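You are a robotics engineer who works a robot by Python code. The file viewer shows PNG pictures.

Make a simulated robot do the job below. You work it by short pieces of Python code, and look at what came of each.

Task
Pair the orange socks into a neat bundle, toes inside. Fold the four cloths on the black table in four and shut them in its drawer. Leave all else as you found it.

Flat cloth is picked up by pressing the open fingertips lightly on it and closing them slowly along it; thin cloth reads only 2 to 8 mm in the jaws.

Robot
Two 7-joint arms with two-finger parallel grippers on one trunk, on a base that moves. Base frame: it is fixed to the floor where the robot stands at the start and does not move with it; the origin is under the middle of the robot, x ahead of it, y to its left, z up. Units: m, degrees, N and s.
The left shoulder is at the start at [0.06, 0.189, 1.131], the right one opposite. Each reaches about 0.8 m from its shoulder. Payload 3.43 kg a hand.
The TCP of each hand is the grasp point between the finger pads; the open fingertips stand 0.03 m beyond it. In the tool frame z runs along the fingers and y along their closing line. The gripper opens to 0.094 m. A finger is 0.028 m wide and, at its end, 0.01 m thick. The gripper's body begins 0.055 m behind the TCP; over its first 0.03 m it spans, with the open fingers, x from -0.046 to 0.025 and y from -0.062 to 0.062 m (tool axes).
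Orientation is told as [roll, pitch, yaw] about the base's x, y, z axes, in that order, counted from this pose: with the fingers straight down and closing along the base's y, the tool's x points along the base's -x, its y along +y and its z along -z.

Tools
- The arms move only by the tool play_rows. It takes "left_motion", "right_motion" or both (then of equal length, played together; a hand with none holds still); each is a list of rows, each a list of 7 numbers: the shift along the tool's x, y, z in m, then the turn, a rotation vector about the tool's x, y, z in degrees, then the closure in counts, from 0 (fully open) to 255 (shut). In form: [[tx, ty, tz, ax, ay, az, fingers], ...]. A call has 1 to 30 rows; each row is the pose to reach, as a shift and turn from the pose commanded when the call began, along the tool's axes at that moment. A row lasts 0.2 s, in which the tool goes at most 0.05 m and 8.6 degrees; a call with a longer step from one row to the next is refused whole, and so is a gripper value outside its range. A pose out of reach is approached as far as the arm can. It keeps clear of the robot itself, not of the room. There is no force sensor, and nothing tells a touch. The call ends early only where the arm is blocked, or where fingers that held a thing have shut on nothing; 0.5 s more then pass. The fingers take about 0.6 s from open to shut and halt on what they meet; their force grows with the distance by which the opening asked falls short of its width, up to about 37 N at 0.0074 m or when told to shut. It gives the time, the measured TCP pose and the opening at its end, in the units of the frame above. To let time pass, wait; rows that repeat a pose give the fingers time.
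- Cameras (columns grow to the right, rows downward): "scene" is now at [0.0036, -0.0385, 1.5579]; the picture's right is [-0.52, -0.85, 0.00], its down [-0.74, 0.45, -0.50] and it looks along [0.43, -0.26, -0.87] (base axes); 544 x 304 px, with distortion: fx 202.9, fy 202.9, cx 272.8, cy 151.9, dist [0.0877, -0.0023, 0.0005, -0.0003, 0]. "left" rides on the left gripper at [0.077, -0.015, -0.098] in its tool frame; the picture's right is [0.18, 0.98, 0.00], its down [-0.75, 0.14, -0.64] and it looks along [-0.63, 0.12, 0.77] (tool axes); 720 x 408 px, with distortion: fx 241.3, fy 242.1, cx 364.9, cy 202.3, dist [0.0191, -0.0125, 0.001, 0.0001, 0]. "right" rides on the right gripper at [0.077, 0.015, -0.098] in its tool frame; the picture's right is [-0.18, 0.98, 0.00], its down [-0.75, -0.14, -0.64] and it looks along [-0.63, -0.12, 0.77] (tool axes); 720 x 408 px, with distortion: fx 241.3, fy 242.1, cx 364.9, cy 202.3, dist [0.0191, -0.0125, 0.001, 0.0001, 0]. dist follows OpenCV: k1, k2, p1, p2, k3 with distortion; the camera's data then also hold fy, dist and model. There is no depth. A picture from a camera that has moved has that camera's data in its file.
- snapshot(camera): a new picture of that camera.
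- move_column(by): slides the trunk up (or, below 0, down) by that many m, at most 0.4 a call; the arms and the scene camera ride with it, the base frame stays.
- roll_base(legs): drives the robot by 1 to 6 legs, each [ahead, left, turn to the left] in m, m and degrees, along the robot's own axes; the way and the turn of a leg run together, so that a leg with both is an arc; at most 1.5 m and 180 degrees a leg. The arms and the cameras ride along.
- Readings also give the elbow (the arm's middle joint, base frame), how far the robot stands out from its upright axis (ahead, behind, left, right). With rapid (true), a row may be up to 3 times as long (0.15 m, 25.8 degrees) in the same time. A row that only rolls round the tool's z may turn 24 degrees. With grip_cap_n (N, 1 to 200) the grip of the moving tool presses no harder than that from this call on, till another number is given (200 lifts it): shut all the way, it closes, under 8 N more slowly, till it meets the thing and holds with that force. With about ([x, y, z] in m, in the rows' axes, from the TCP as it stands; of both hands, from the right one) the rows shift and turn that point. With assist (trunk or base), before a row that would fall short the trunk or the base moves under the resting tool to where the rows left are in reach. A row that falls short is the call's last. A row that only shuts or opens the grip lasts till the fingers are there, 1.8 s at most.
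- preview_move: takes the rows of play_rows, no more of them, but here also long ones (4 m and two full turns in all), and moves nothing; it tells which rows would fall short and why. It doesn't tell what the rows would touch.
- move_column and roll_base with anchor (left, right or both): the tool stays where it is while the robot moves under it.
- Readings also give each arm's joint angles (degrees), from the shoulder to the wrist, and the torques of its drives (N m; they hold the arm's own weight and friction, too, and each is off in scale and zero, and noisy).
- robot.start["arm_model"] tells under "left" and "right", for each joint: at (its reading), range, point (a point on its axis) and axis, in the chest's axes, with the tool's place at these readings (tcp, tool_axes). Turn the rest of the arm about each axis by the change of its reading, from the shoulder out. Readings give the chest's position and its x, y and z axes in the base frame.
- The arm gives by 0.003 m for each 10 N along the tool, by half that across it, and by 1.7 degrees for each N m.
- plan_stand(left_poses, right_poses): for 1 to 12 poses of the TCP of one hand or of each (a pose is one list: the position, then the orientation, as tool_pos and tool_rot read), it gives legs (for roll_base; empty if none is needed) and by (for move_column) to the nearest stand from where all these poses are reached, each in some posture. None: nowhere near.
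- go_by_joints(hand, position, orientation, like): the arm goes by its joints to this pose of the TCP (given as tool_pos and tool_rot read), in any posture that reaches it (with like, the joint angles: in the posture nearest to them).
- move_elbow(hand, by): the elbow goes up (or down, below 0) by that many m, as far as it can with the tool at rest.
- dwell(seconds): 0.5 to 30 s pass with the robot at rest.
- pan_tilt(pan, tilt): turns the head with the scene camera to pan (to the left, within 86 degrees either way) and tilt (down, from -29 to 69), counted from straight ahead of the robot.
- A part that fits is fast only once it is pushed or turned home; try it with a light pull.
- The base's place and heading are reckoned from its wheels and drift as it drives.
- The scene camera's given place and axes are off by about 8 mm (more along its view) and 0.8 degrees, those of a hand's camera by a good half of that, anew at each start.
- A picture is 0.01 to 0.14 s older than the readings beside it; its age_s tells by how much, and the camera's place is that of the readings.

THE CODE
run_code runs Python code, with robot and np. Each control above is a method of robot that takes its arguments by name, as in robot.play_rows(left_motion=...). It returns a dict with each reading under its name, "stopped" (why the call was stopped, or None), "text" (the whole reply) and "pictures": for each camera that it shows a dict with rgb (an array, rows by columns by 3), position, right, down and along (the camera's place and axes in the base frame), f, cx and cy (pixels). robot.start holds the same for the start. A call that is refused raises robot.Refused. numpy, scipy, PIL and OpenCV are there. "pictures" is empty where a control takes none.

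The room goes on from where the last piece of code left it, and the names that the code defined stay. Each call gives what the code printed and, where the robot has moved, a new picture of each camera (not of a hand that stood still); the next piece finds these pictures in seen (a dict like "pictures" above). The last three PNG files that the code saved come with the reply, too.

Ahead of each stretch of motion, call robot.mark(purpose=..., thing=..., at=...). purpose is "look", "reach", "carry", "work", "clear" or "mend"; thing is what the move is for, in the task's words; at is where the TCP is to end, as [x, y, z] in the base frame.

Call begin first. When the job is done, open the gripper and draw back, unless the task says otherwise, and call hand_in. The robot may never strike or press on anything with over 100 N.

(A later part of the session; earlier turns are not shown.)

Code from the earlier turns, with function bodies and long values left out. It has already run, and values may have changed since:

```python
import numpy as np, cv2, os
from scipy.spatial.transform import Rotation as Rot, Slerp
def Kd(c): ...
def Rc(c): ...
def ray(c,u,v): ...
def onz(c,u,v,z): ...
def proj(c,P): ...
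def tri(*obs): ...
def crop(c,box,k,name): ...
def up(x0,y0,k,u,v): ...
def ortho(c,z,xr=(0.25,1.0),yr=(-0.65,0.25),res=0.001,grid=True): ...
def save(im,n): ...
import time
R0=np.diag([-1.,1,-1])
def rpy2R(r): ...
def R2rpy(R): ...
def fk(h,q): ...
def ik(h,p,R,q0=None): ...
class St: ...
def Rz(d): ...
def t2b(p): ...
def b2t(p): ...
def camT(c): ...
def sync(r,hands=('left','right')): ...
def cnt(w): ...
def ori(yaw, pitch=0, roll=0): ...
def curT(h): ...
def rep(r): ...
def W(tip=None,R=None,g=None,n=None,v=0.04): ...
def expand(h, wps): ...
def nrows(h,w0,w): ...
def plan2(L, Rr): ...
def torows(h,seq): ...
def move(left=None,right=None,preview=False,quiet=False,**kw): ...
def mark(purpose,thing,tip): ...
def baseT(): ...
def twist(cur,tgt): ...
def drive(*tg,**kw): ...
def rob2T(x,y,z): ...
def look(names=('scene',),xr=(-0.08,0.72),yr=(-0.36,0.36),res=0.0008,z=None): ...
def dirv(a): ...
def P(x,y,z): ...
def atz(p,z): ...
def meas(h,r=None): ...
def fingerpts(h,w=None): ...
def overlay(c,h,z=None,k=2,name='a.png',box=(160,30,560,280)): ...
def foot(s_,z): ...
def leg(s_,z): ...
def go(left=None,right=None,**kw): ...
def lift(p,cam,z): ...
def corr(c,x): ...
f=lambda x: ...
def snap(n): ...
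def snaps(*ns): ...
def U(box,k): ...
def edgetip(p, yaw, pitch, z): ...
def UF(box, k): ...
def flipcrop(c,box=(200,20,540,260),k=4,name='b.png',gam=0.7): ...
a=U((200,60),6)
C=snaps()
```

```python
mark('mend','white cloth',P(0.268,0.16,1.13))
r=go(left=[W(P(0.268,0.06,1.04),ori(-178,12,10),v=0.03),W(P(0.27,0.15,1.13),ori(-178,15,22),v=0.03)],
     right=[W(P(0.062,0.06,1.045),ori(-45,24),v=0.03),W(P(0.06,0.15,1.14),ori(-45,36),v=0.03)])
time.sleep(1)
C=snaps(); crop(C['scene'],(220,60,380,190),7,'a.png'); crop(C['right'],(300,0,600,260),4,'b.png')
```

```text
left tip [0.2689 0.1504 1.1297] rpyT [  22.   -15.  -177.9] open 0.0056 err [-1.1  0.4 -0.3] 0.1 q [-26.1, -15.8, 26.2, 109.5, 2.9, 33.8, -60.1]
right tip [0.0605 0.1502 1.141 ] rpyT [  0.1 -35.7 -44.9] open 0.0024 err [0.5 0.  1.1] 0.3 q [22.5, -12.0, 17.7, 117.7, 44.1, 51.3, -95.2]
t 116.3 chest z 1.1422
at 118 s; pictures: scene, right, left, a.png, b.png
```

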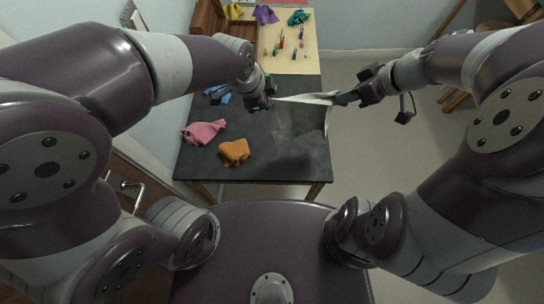

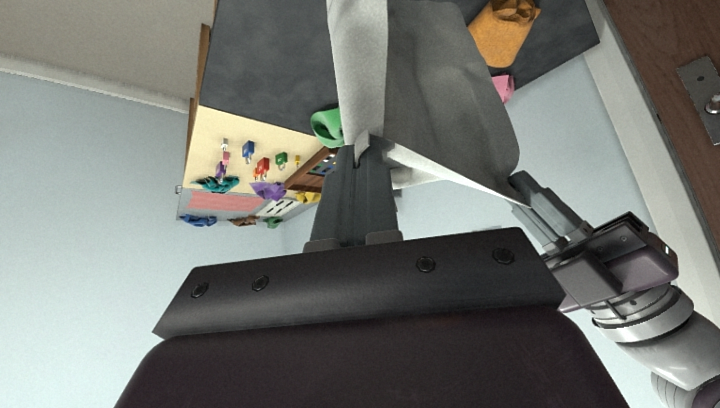

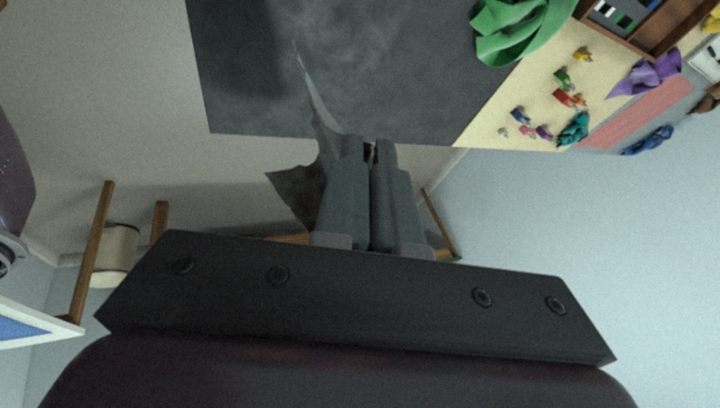

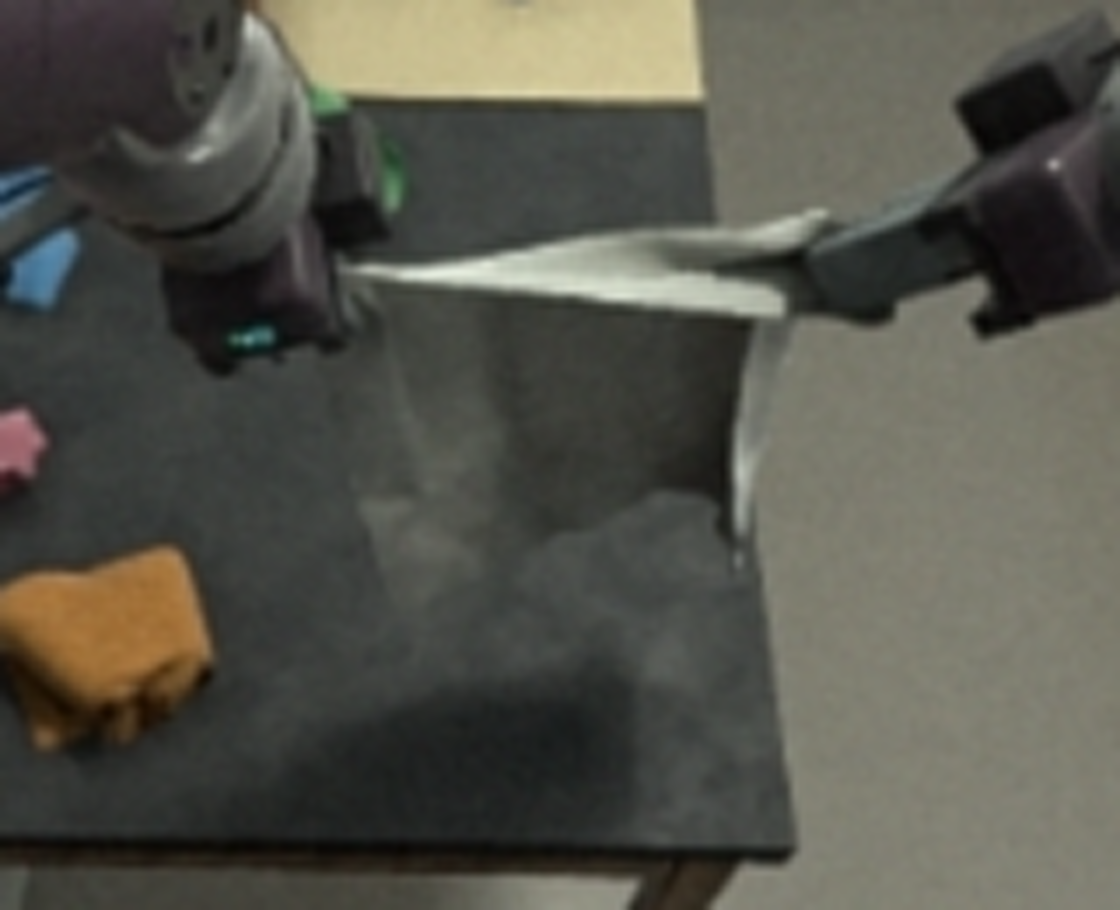

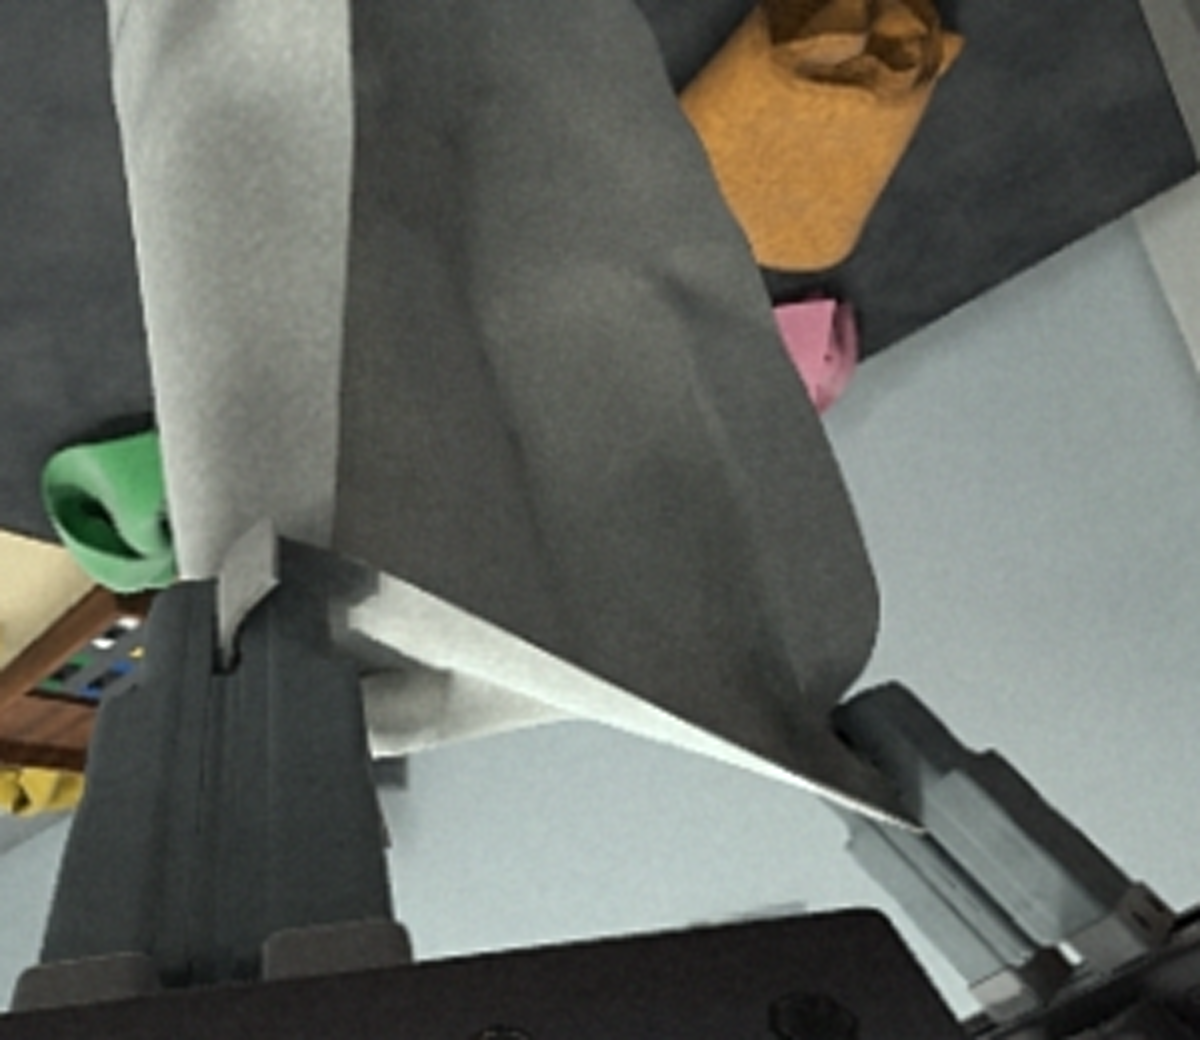

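```python
a=U((220,60),7)
print('BL',tri((C['scene'],*a(410,622)),(C['left'],293,40)))
print('BR',tri((C['scene'],*a(738,572)),(C['left'],265,173)))
print('bulge',tri((C['scene'],*a(680,492)),(C['left'],318,150)))
b=flipcrop(C['left'],(230,20,400,260),5)
```

```text
BL (array([0.2173406 , 0.14974348, 0.86721021]), [0.0037, 0.0037])
BR (array([0.0615083 , 0.18765339, 0.96674907]), [0.0065, 0.0065])
bulge (array([0.06821417, 0.10110084, 0.91876846]), [0.0007, 0.0007])
at 118 s; pictures: b.png
```

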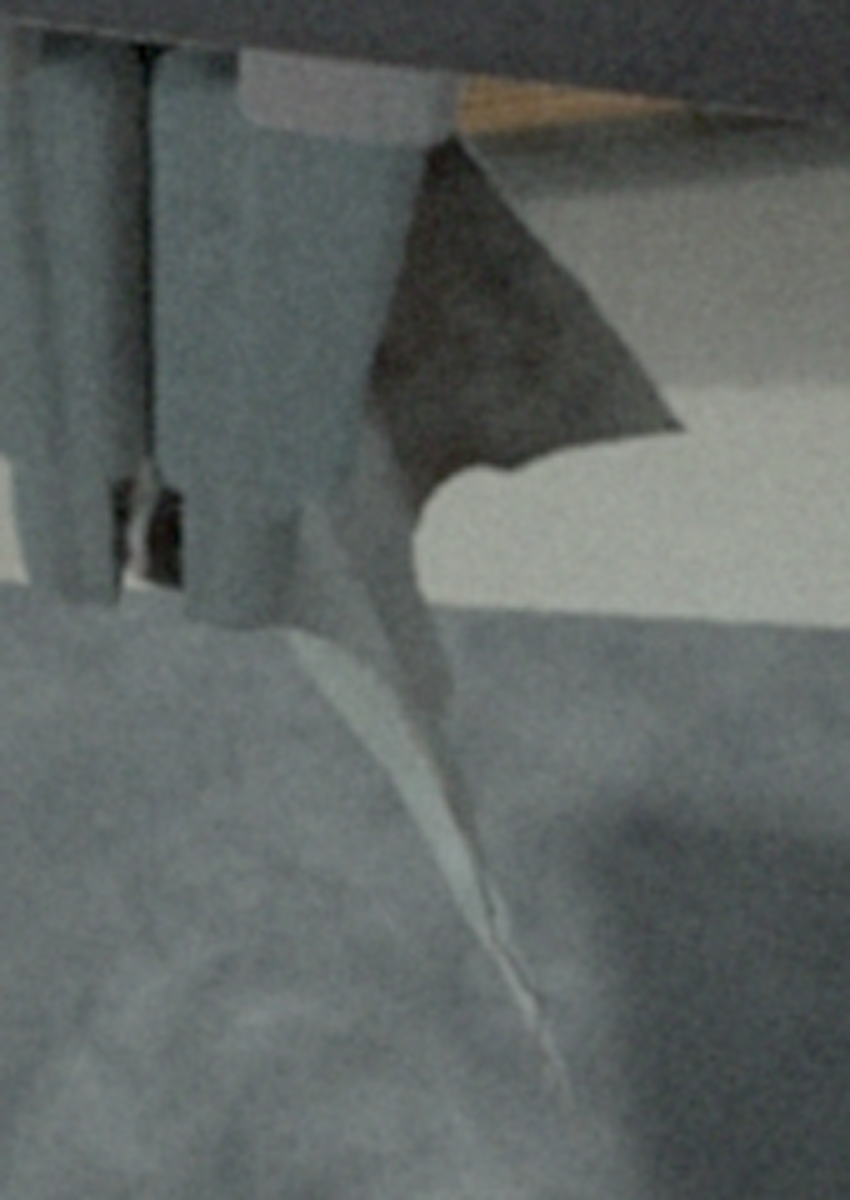

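```python
mark('mend','white cloth',P(0.06,0.1,0.97))
r=go(left=[W(P(0.235,0.08,1.185),ori(-178,5,32),v=0.025),W(n=2),W(n=3)],
     right=[W(P(0.125,0.085,1.035),ori(-35,48),v=0.025),W(g=0.06,n=2),W(P(0.05,0.135,0.985),ori(-35,58),v=0.025)])
time.sleep(2)
C=snaps(); crop(C['scene'],(220,40,380,190),6,'a.png'); b=flipcrop(C['right'])
```

```text
13 rows; right hand would fall short: row 12, 13 (row 12: joint 6 at its end (1 is at the shoulder); short by 0.009 m and 1.0 degrees; another posture of the arm reaches the last pose; with assist the robot looks for a place from which the rows are in reach)
Traceback (most recent call last):
  File "code47", line 3, in <module>
    r=go(left=[W(P(0.235,0.08,1.185),ori(-178,5,32),v=0.025),W(n=2),W(n=3)],
  File "code22", line 12, in go
    print(N,'rows;',pr['text'][:900]); raise RuntimeError('preview failed, nothing moved')
                                       ^^^^^^^^^^^^^^^^^^^^^^^^^^^^^^^^^^^^^^^^^^^^^^^^^^^
RuntimeError: preview failed, nothing moved
at 118 s; pictures: scene
```

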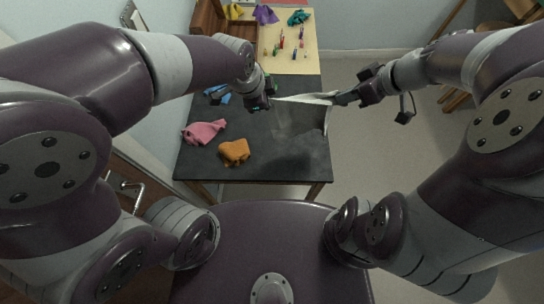

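```python
mark('mend','white cloth',P(0.06,0.1,0.97))
r=go(left=[W(P(0.235,0.08,1.185),ori(-178,5,32),v=0.025),W(n=2),W(n=3)],
     right=[W(P(0.125,0.085,1.035),ori(-40,46),v=0.025),W(g=0.06,n=2),W(P(0.06,0.135,0.985),ori(-40,54),v=0.025)])
time.sleep(2)
C=snaps(); crop(C['scene'],(220,40,380,190),6,'a.png'); b=flipcrop(C['right'])
```

```text
left tip [0.2335 0.0801 1.1847] rpyT [  32.    -4.7 -178. ] open 0.0056 err [-1.6  0.1 -0.2] 0.3 q [-34.9, -0.5, 16.2, 94.9, -23.1, 43.0, -37.6]
right tip [0.0606 0.1354 0.9856] rpyT [  0.5 -53.6 -40.5] open 0.0603 err [0.7 0.2 0.8] 0.5 q [32.5, -0.7, 55.5, 104.5, 81.3, 54.0, -154.1]
t 121.1 chest z 1.1442
at 123 s; pictures: scene, right, left, a.png, b.png
```

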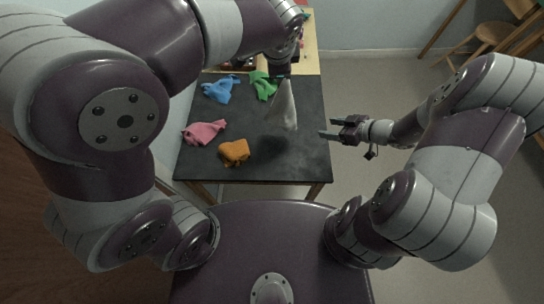

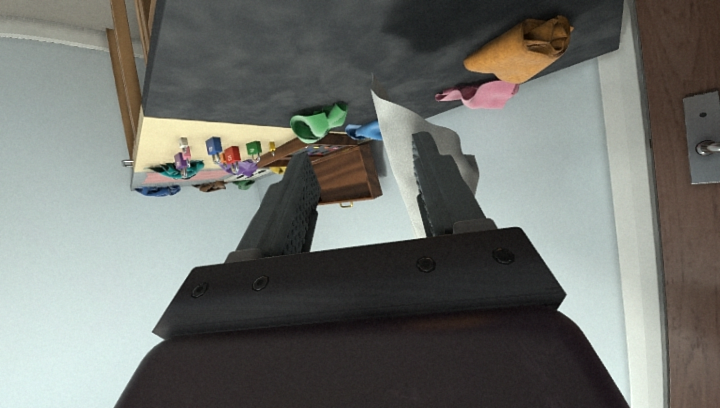

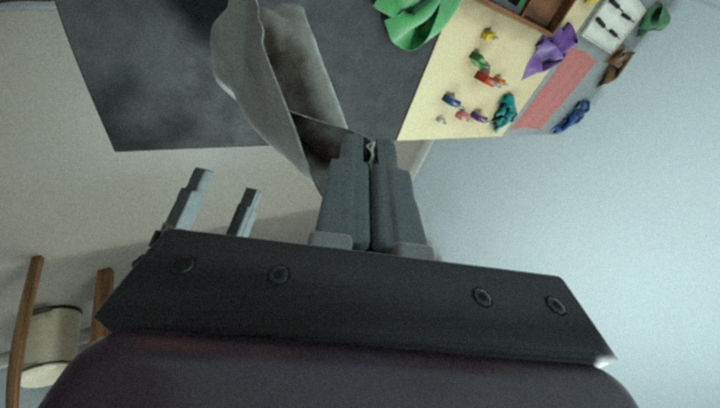

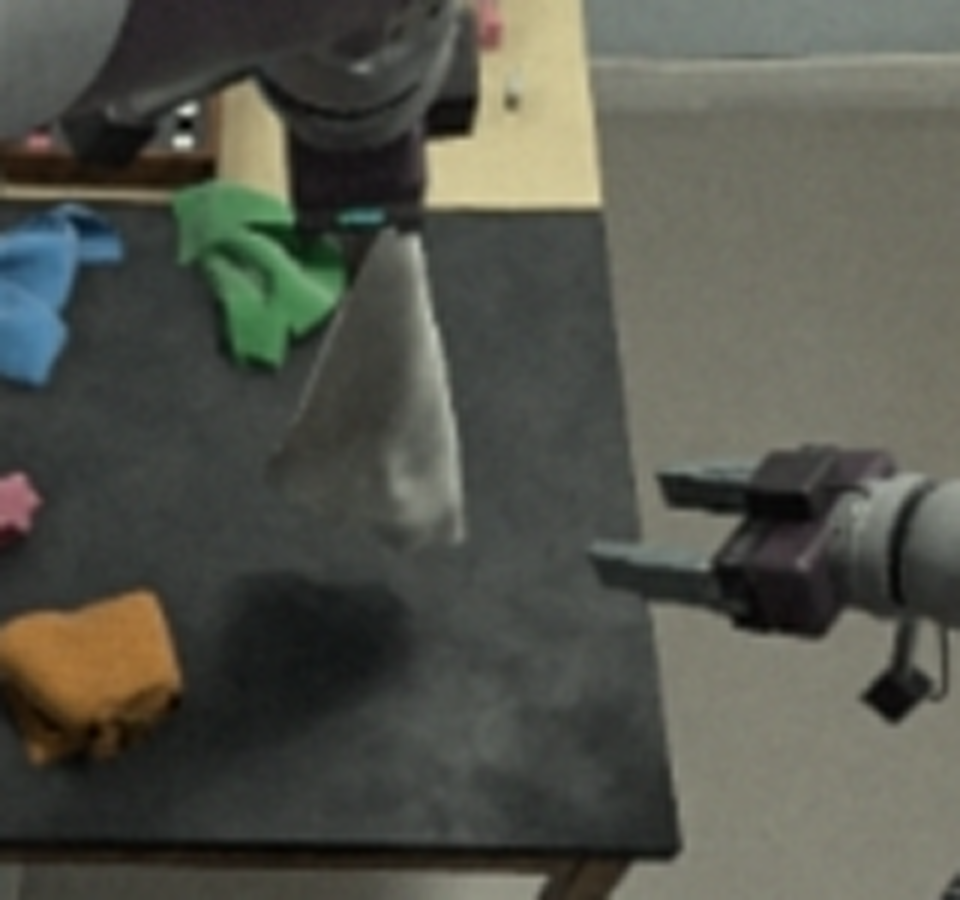

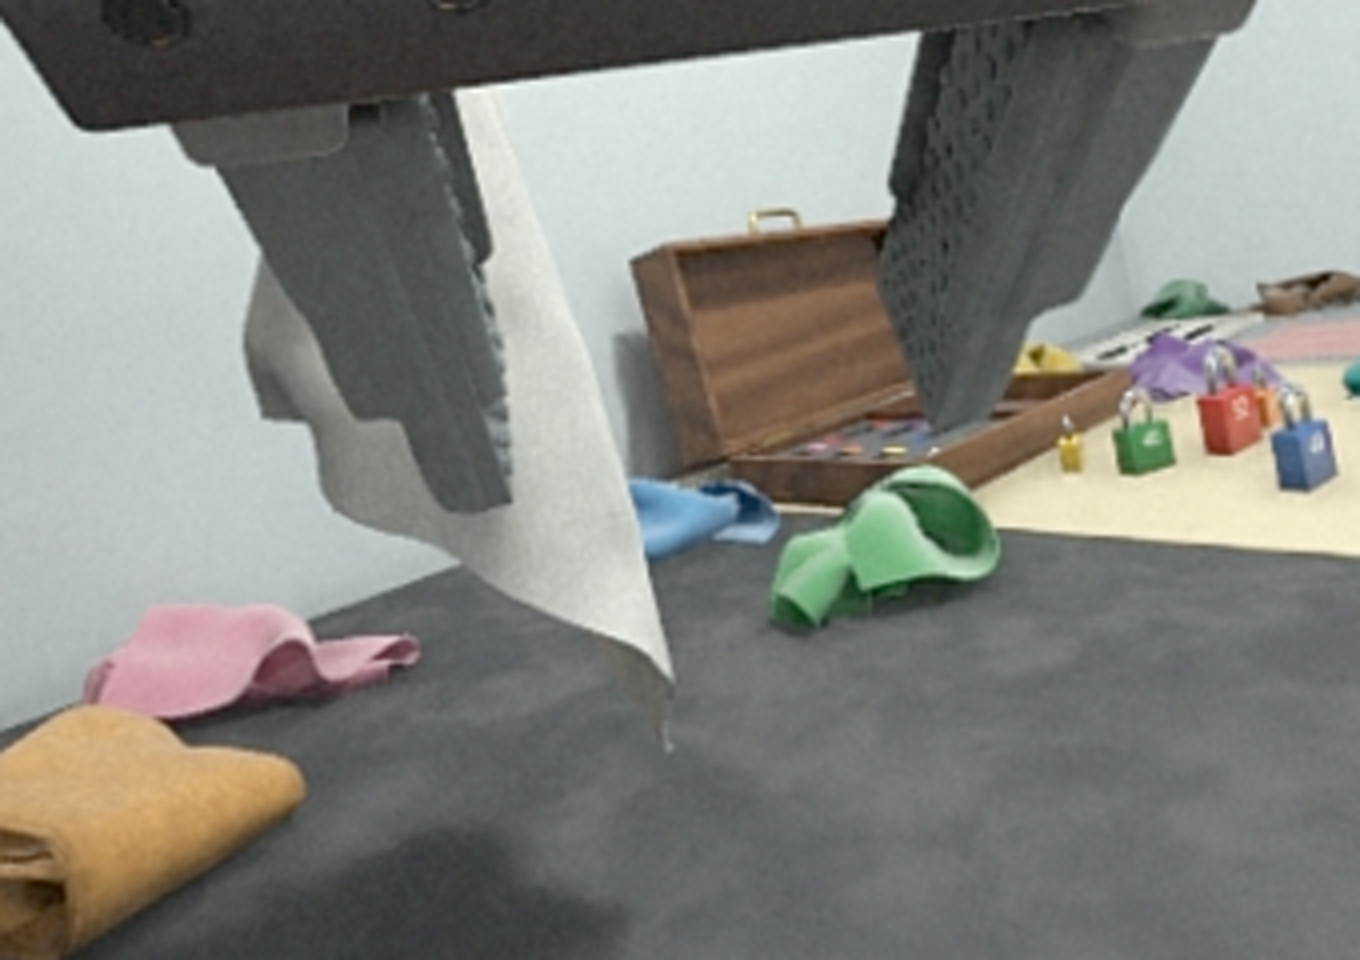

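```python
def gcrop(c,box,k,name,gam=0.6):
    im=c['rgb'][box[1]:box[3],box[0]:box[2]]
    im=(255*(im/255.)**gam).astype(np.uint8)
    save(cv2.resize(im,None,fx=k,fy=k,interpolation=cv2.INTER_CUBIC),name); return U(box,k)
def avgsnap(n,k=6):
    c=snap(n); acc=c['rgb'].astype(float)
    for i in range(k-1): acc+=robot.snapshot(camera=n)['pictures'][n]['rgb']
    c['rgb']=(acc/k).round().astype(np.uint8); return c
C={n:avgsnap(n) for n in ('scene','left','right')}
cL=gcrop(C['left'],(190,0,450,220),5,'c.png'); a=gcrop(C['scene'],(250,65,320,145),12,'a.png')
def ptsin(c,pts): return proj(c,pts).round()
print('low',tri((C['right'],*b(668,750)),(C['scene'],*U((220,40),6)(405,548))))
print('left corner',tri((C['right'],*b(263,416)),(C['scene'],*U((220,40),6)(460,542))))
```

```text
low (array([0.17586115, 0.05884832, 0.86481979]), [0.0065, 0.0065])
left corner (array([0.16118442, 0.15314248, 0.99024372]), [0.0071, 0.0071])
at 128 s; pictures: c.png, a.png
```

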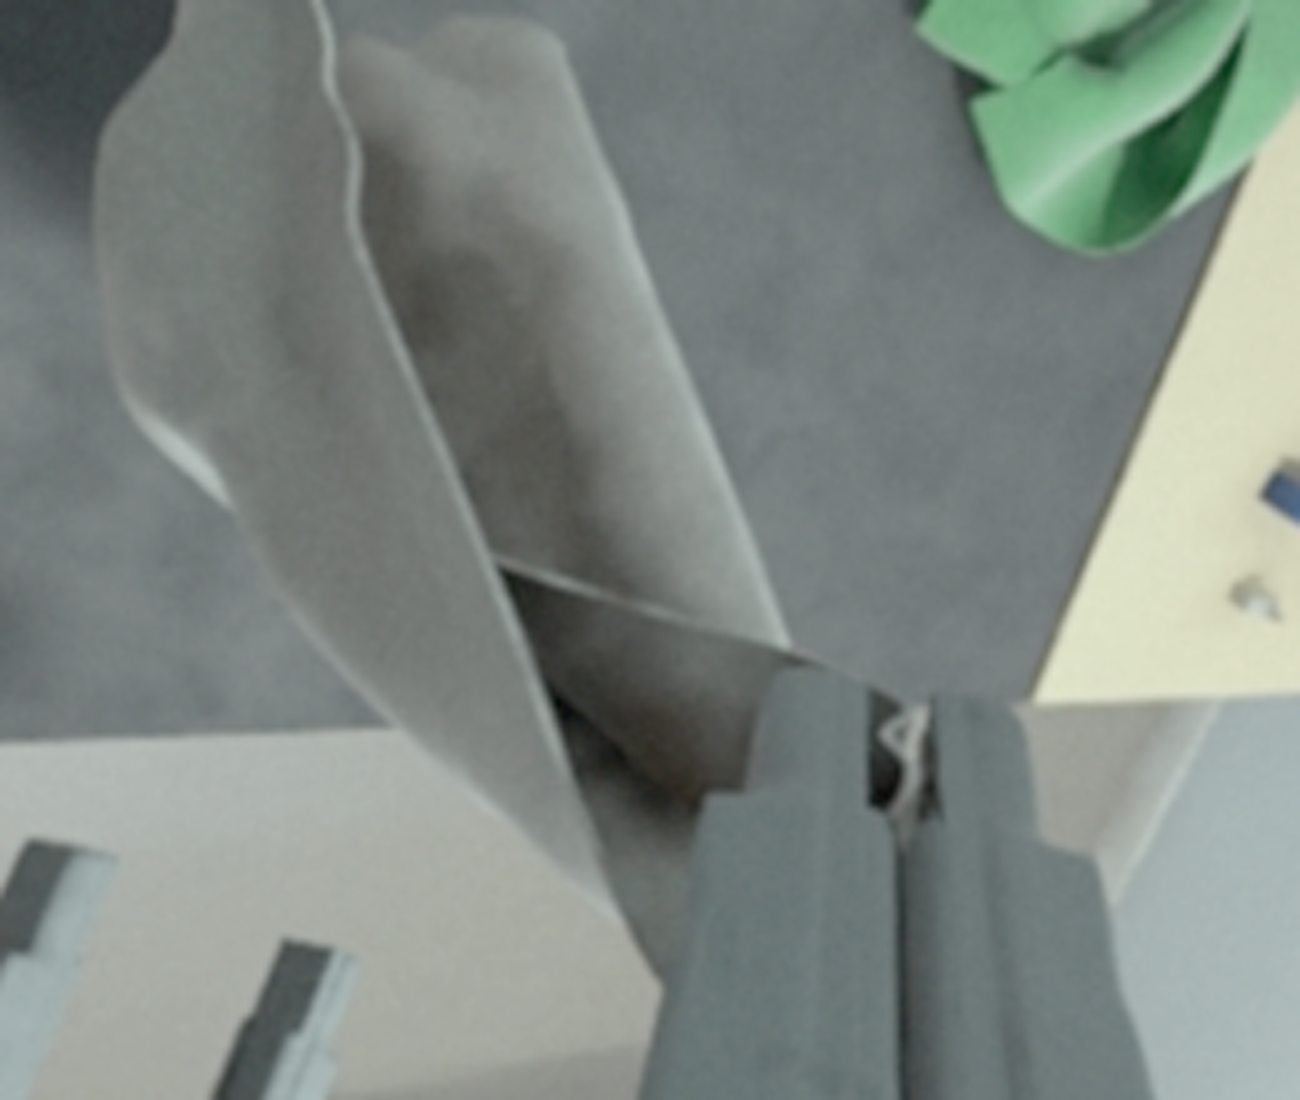

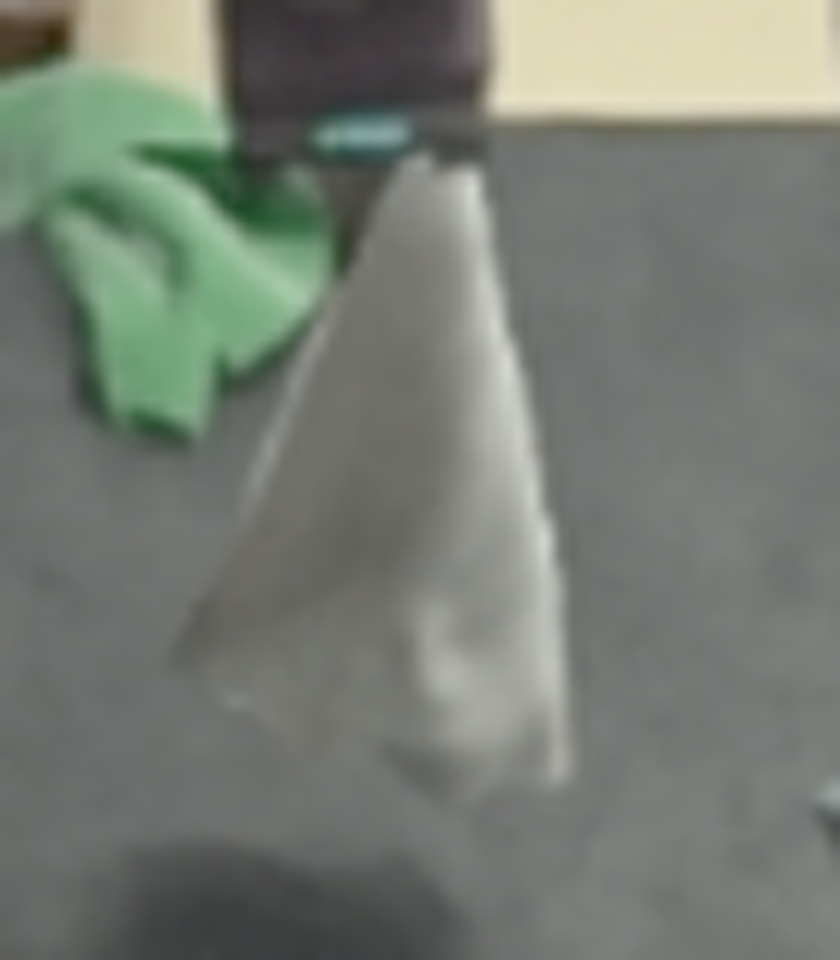

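```python
def oriL(yaw,lean,az=-90):
    # tool turned to yaw, then leaned so that the fingers point towards azimuth az
    ax=dirv(az-90)
    return Rot.from_rotvec(ax*np.radians(lean)).as_matrix()@Rz(yaw)@R0
print(oriL(-90,30)[:,2],oriL(-178,30)[:,2])
mark('mend','white cloth',P(0.215,0.07,1.185))
r=go(left=[W(P(0.225,0.075,1.185),oriL(-120,32,-105)),W(P(0.215,0.07,1.185),oriL(-55,32,-110))])
time.sleep(2.5)
C=snaps(); a=gcrop(C['scene'],(250,60,345,160),9,'a.png'); b=flipcrop(C['right']); cL=gcrop(C['left'],(220,0,500,220),4,'c.png')
```

```text
[ 6.12323400e-17 -5.00000000e-01 -8.66025404e-01] [ 6.12323400e-17 -5.00000000e-01 -8.66025404e-01]
left tip [0.213  0.07   1.1846] rpyT [-26.7 -17.7 -50.7] open 0.0056 err [-2.1 -0.1 -0.3] 0.4 q [-31.9, -0.4, 19.8, 89.8, -10.8, 40.2, 74.1]
right tip [0.0605 0.1353 0.9856] rpyT [  0.5 -53.6 -40.5] open 0.0603 err [0.6 0.2 0.8] 0.5 q [32.5, -0.7, 55.4, 104.6, 81.3, 54.0, -154.0]
t 131.4 chest z 1.1442
at 134 s; pictures: scene, left, a.png, b.png, c.png
```

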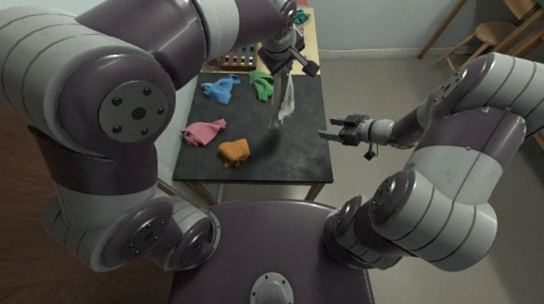

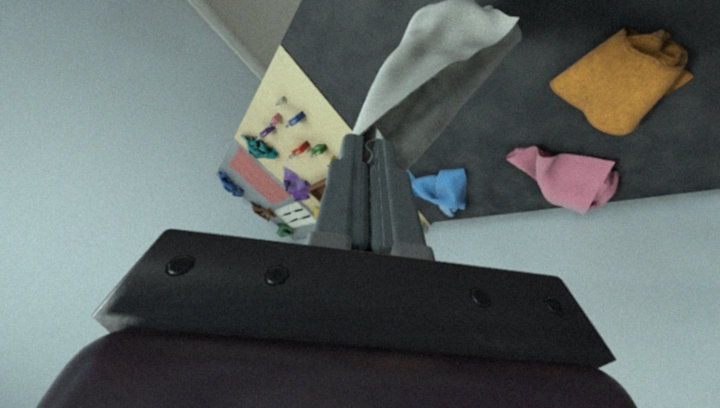

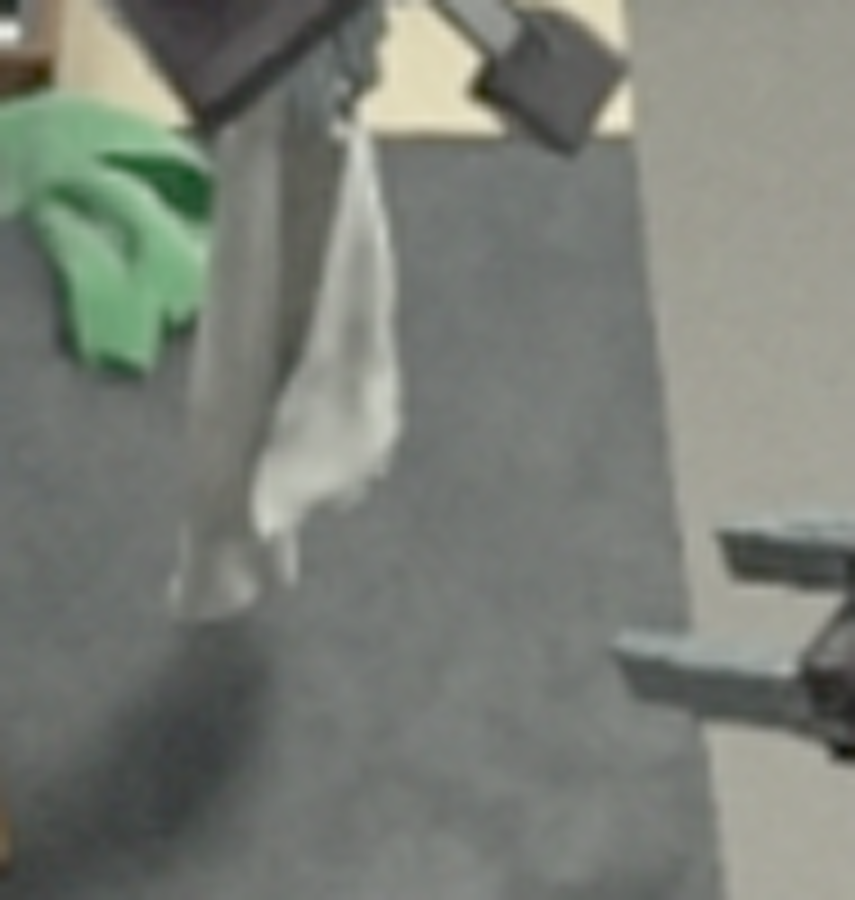

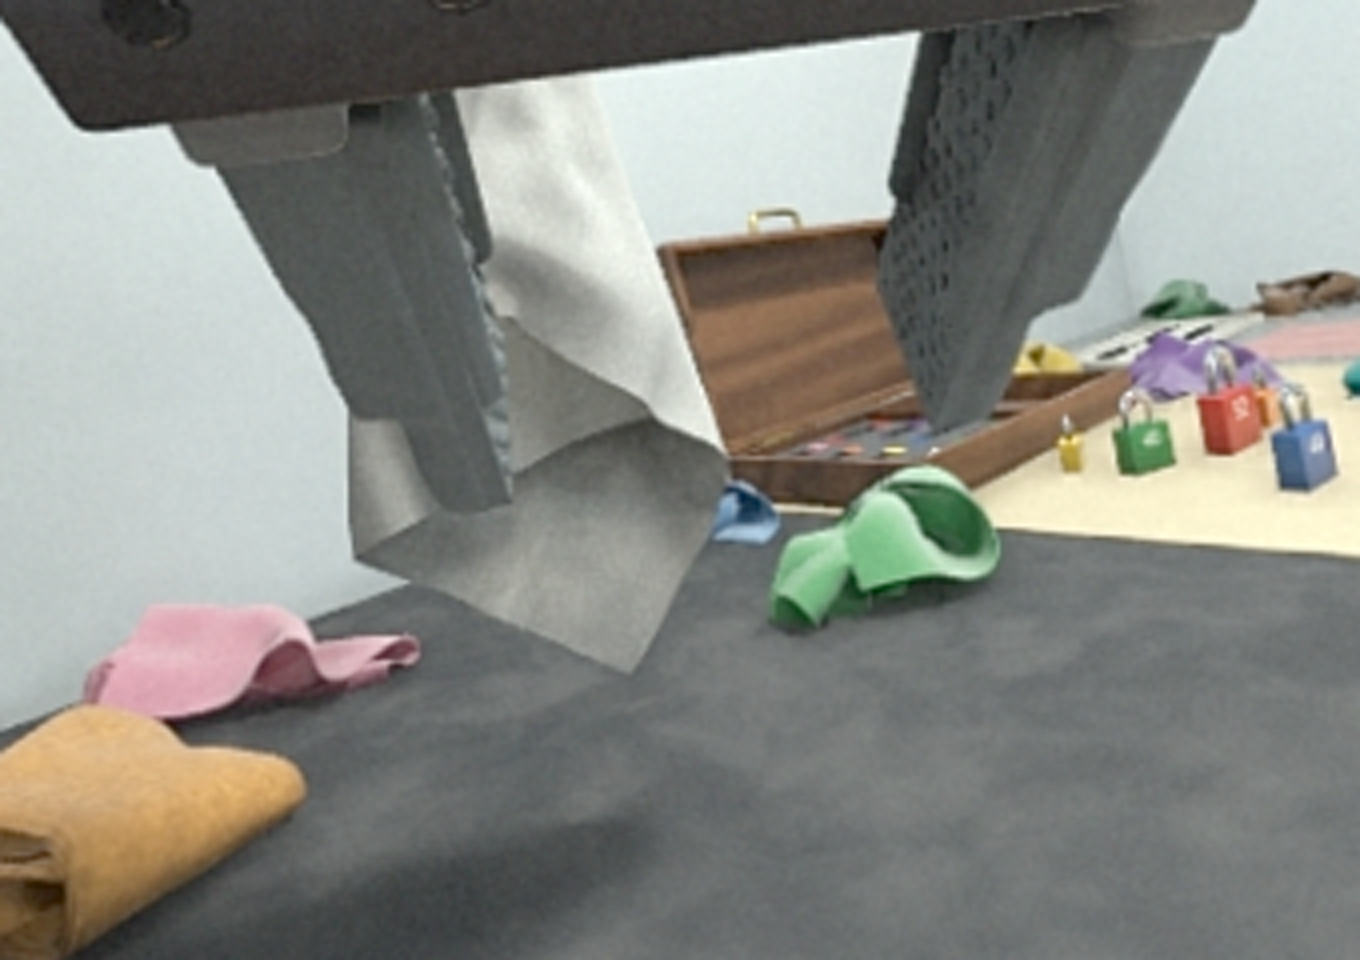

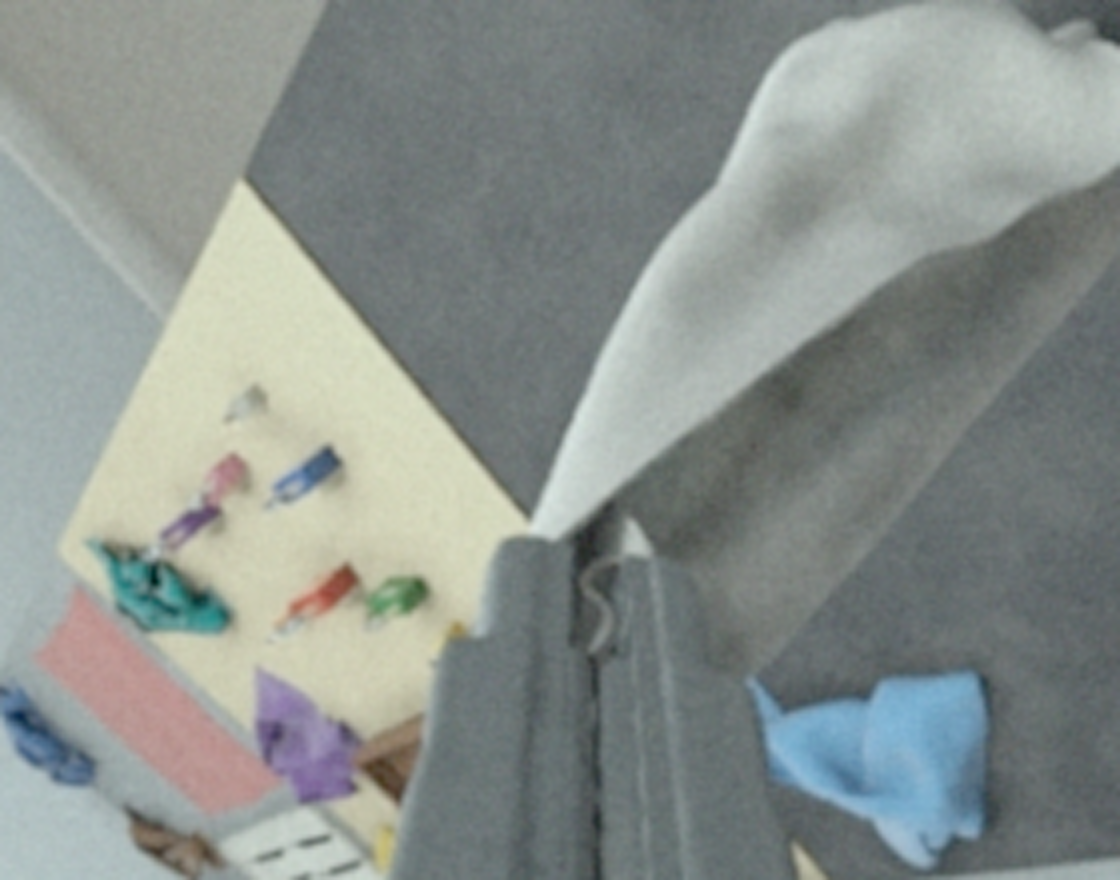

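```python
cn,e=tri((C['scene'],*a(268,540)),(C['left'],519,19)); print(cn,e,proj(C['right'],cn),b(490,312))
print(tri((C['scene'],*a(268,540)),(C['left'],519,19),(C['right'],*b(490,312))))
print('near lobe',tri((C['scene'],*a(190,618)),(C['right'],*b(355,555))),tri((C['left'],521,36),(C['right'],*b(355,555))))
print('far lobe',tri((C['scene'],*a(392,450)),(C['right'],*b(725,455))))
print('low',tri((C['scene'],*a(292,585)),(C['right'],*b(628,672))),tri((C['left'],490,6),(C['right'],*b(628,672))))
gcrop(C['left'],(380,0,560,120),7,'c.png')
```

```text
[0.22187455 0.13187735 1.0364104 ] [0.0026, 0.0026] [[476.815484   205.79657247]] (416.875, 181.375)
(array([0.2161802 , 0.09985576, 0.99646585]), [0.0034, 0.027, 0.0298])
near lobe (array([0.24910601, 0.10068303, 0.93395032]), [0.0021, 0.0021]) (array([0.25859336, 0.10097659, 0.93071125]), [0.0026, 0.0026])
far lobe (array([0.15951838, 0.02323536, 0.94795976]), [0.0028, 0.0028])
low (array([0.19973876, 0.04402176, 0.88158648]), [0.0008, 0.0008]) (array([0.20814224, 0.0612992 , 0.88025965]), [0.0196, 0.0196])
at 134 s; pictures: c.png
```

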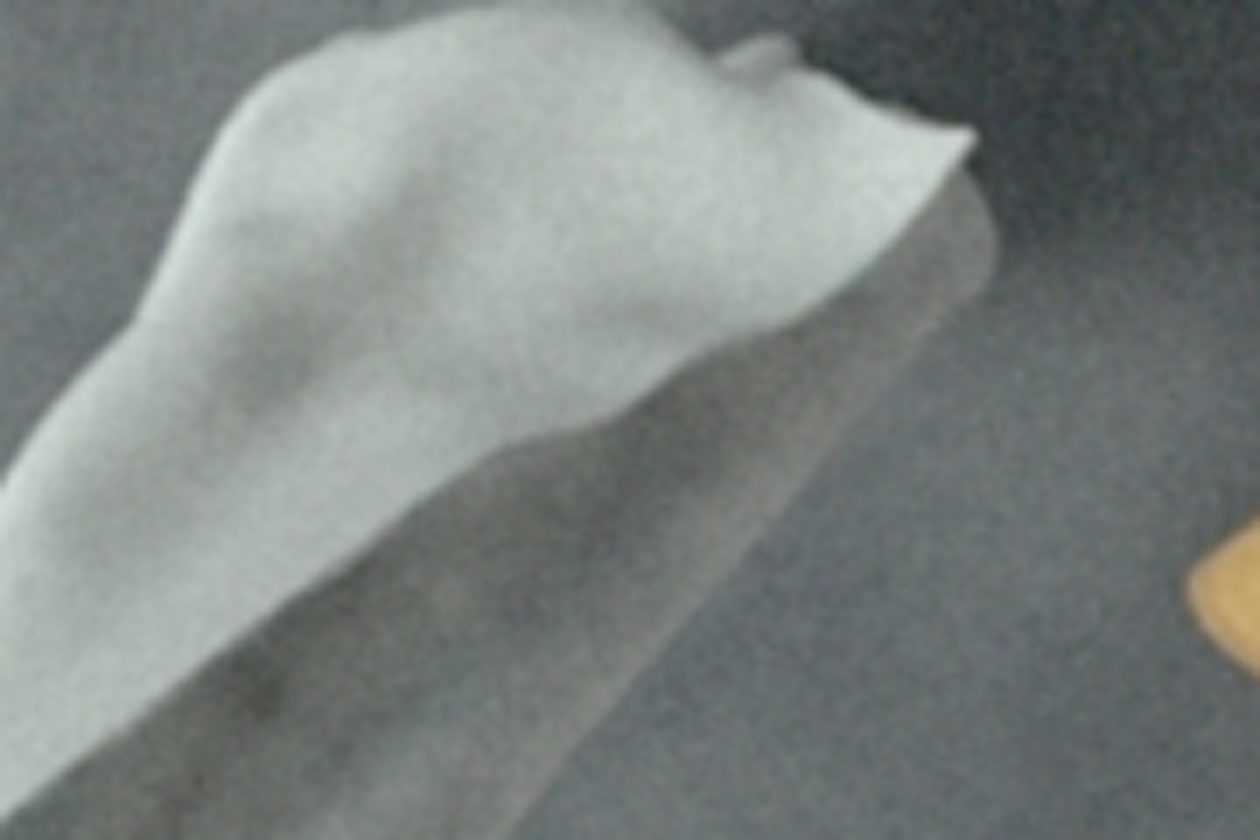

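```python
mark('mend','white cloth',P(0.215,0.06,1.185))
r=go(left=[W(P(0.215,0.06,1.185),oriL(20,32,-110))],right=[W(P(0.07,0.145,0.985),ori(-45,55),g=0.08,n=6)])
time.sleep(2.5)
C=snaps(); a=gcrop(C['scene'],(250,60,345,160),9,'a.png'); b=flipcrop(C['right']); cL=gcrop(C['left'],(220,0,600,240),3,'c.png')
```

```text
left tip [0.2134 0.0601 1.1846] rpyT [-25.8  19.8  15.3] open 0.0057 err [-1.7  0.2 -0.4] 0.2 q [-31.0, 0.0, 21.6, 87.1, -9.9, 40.2, 147.4]
right tip [0.0703 0.1453 0.9857] rpyT [  0.3 -54.6 -45.4] open 0.0784 err [0.4 0.3 0.9] 0.5 q [31.8, -6.4, 59.5, 109.3, 89.6, 52.8, -158.2]
t 136.7 chest z 1.1442
at 139 s; pictures: scene, right, left, a.png, b.png, c.png
```

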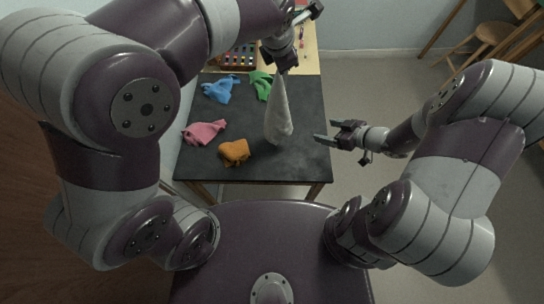

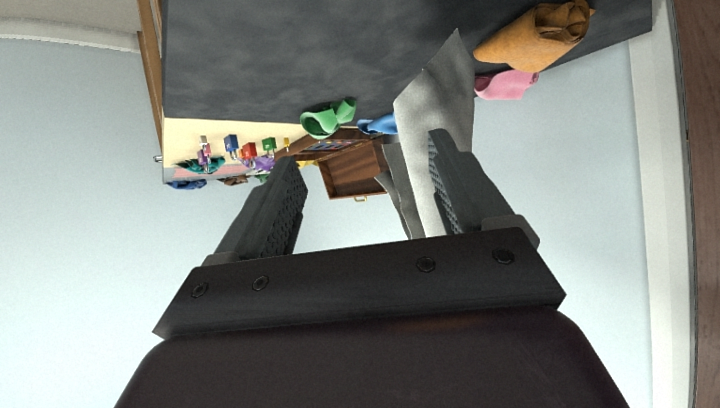

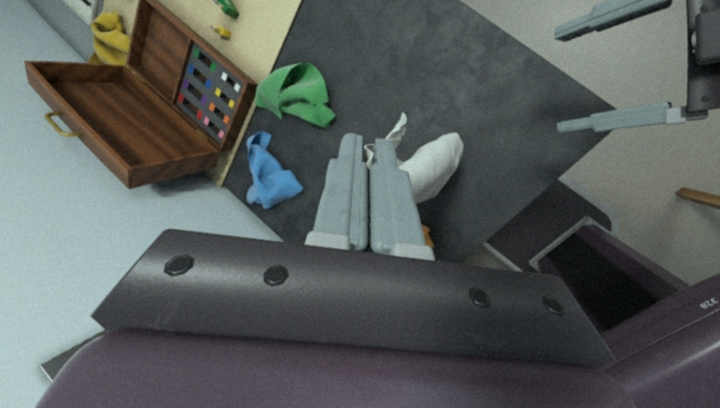

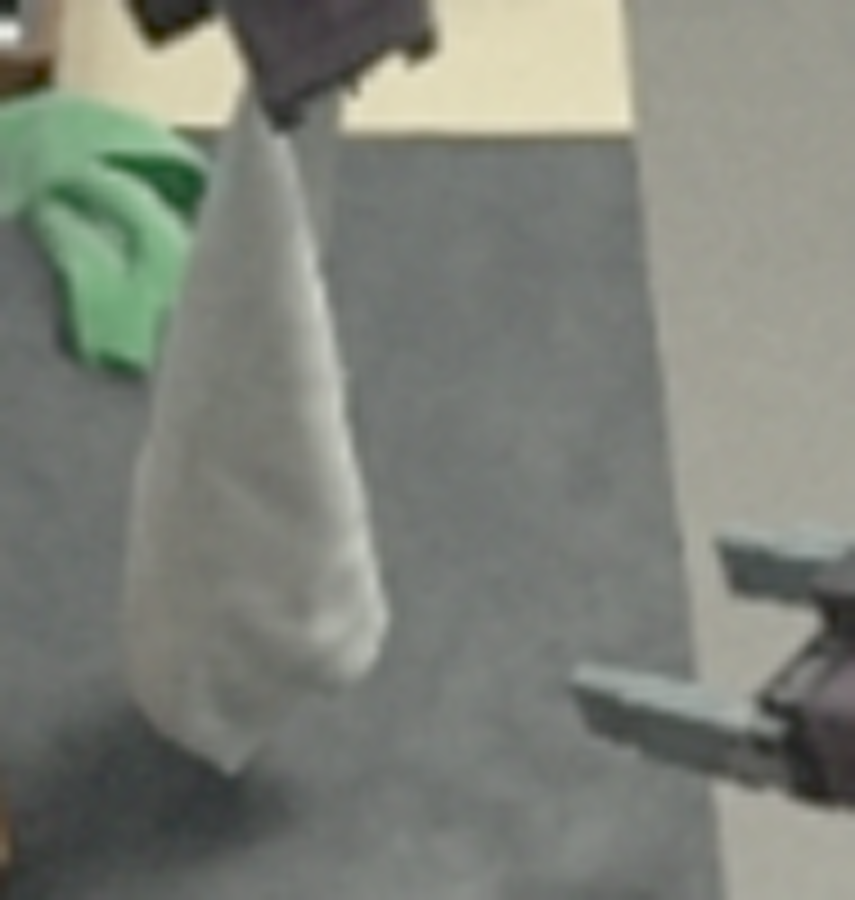

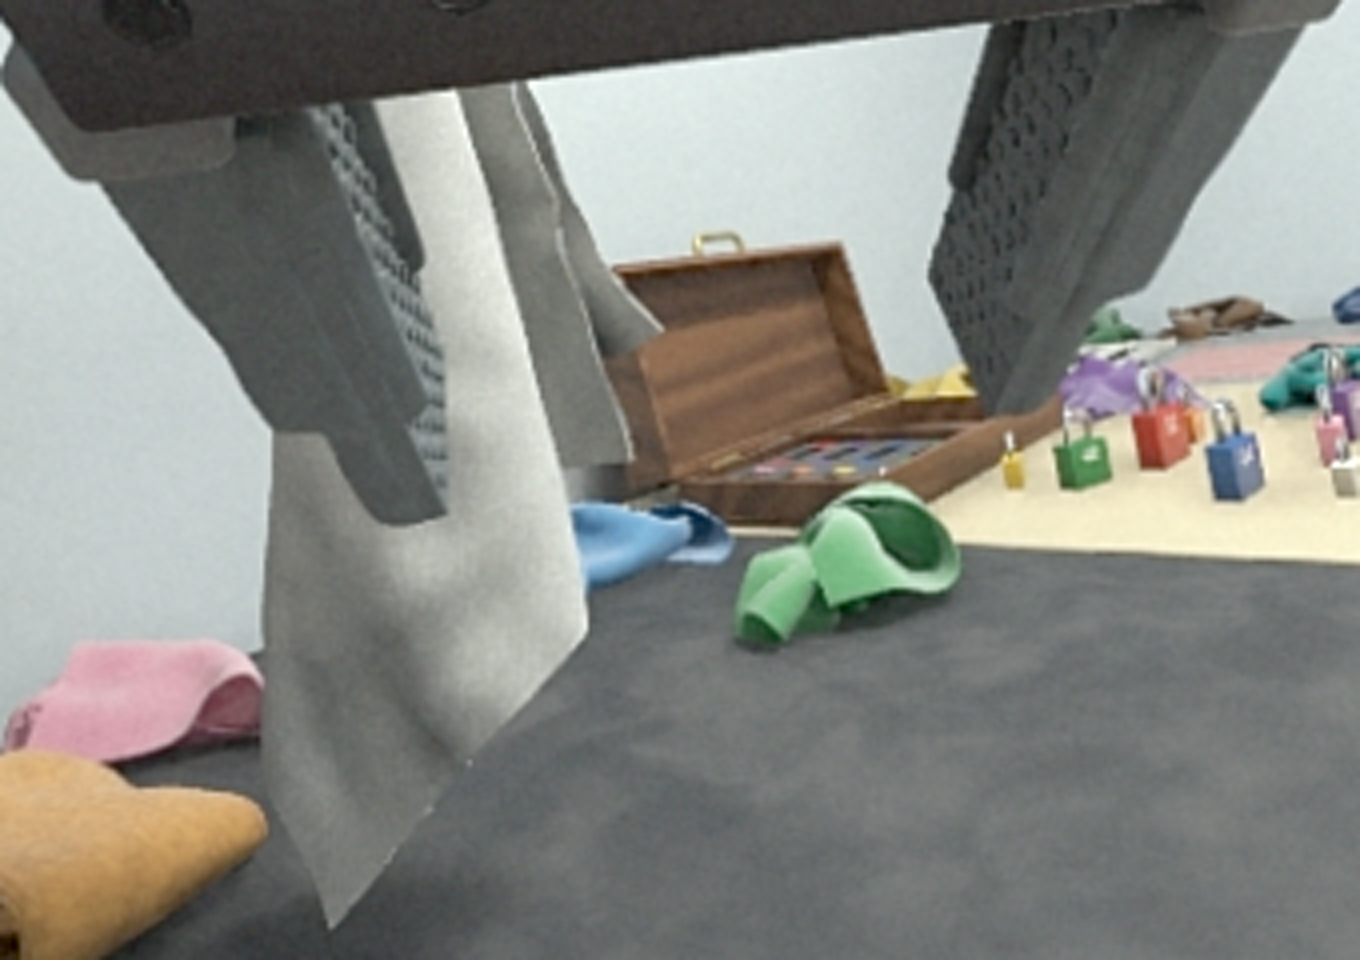

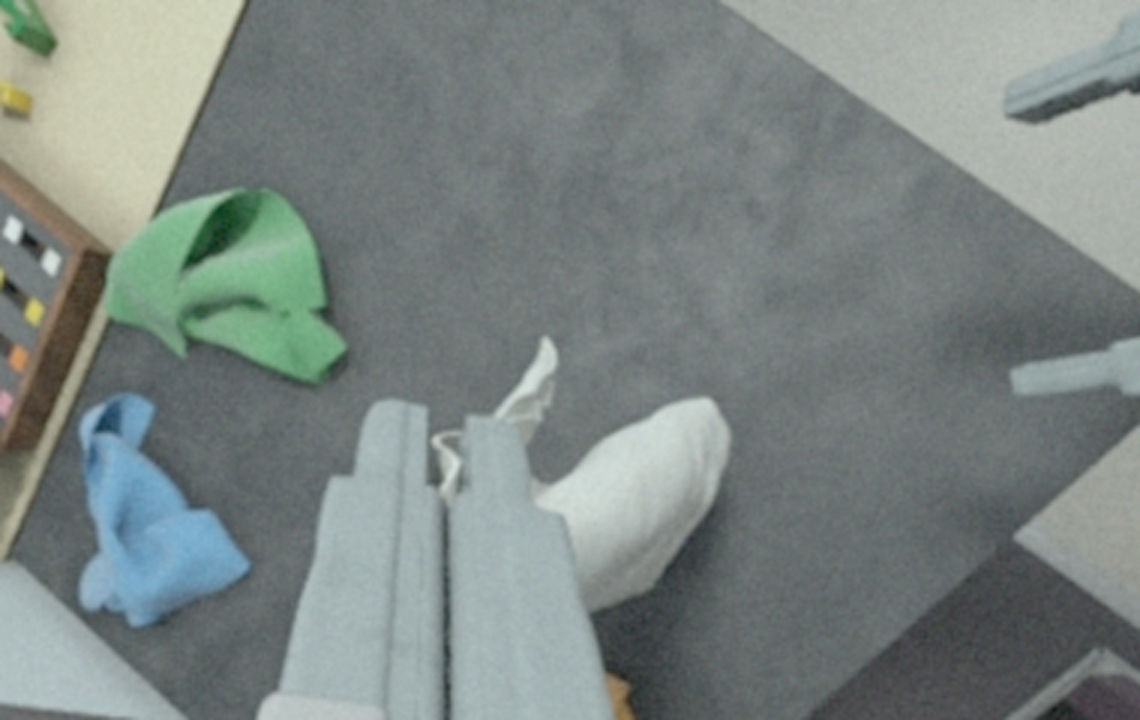

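```python
cn,e=tri((C['left'],*cL(547,338)),(C['right'],*b(632,460))); print('C',cn,e)
print('A?',tri((C['left'],*cL(547,338)),(C['right'],*b(663,330))))
print('lobe',tri((C['left'],*cL(712,402)),(C['right'],*b(586,630))), tri((C['scene'],*a(385,620)),(C['right'],*b(586,630))))
print('low',tri((C['scene'],*a(232,775)),(C['right'],*b(332,928))))
for p in [(530,375),(500,412),(545,400),(530,440)]: print(p,onz(C['left'],*cL(*p),cn[2]).round(3))
print('fingers',tri((C['left'],*cL(1012,378)),(C['scene'],*a(578,678))),[f.mean(0).round(3) for f in fingerpts('right')])
gcrop(C['left'],(360,95,480,215),9,'c.png')
```

```text
C [0.19341974 0.01694994 0.94937184] [0.0109, 0.0109]
A? (array([0.18473744, 0.01804781, 0.98875332]), [0.0, 0.0])
lobe (array([0.1642353 , 0.09024955, 0.91916747]), [0.0014, 0.0014]) (array([0.16246207, 0.09031968, 0.91940723]), [0.0004, 0.0004])
low (array([0.22977277, 0.12957347, 0.85221268]), [0.0006, 0.0006])
(530, 375) [0.205 0.012 0.949]
(500, 412) [0.228 0.01  0.949]
(545, 400) [0.21  0.026 0.949]
(530, 440) [0.23  0.031 0.949]
fingers (array([0.10203586, 0.17043508, 0.99612828]), [0.0012, 0.0012]) [array([0.102, 0.177, 0.986]), array([0.039, 0.114, 0.986])]
at 139 s; pictures: c.png
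```

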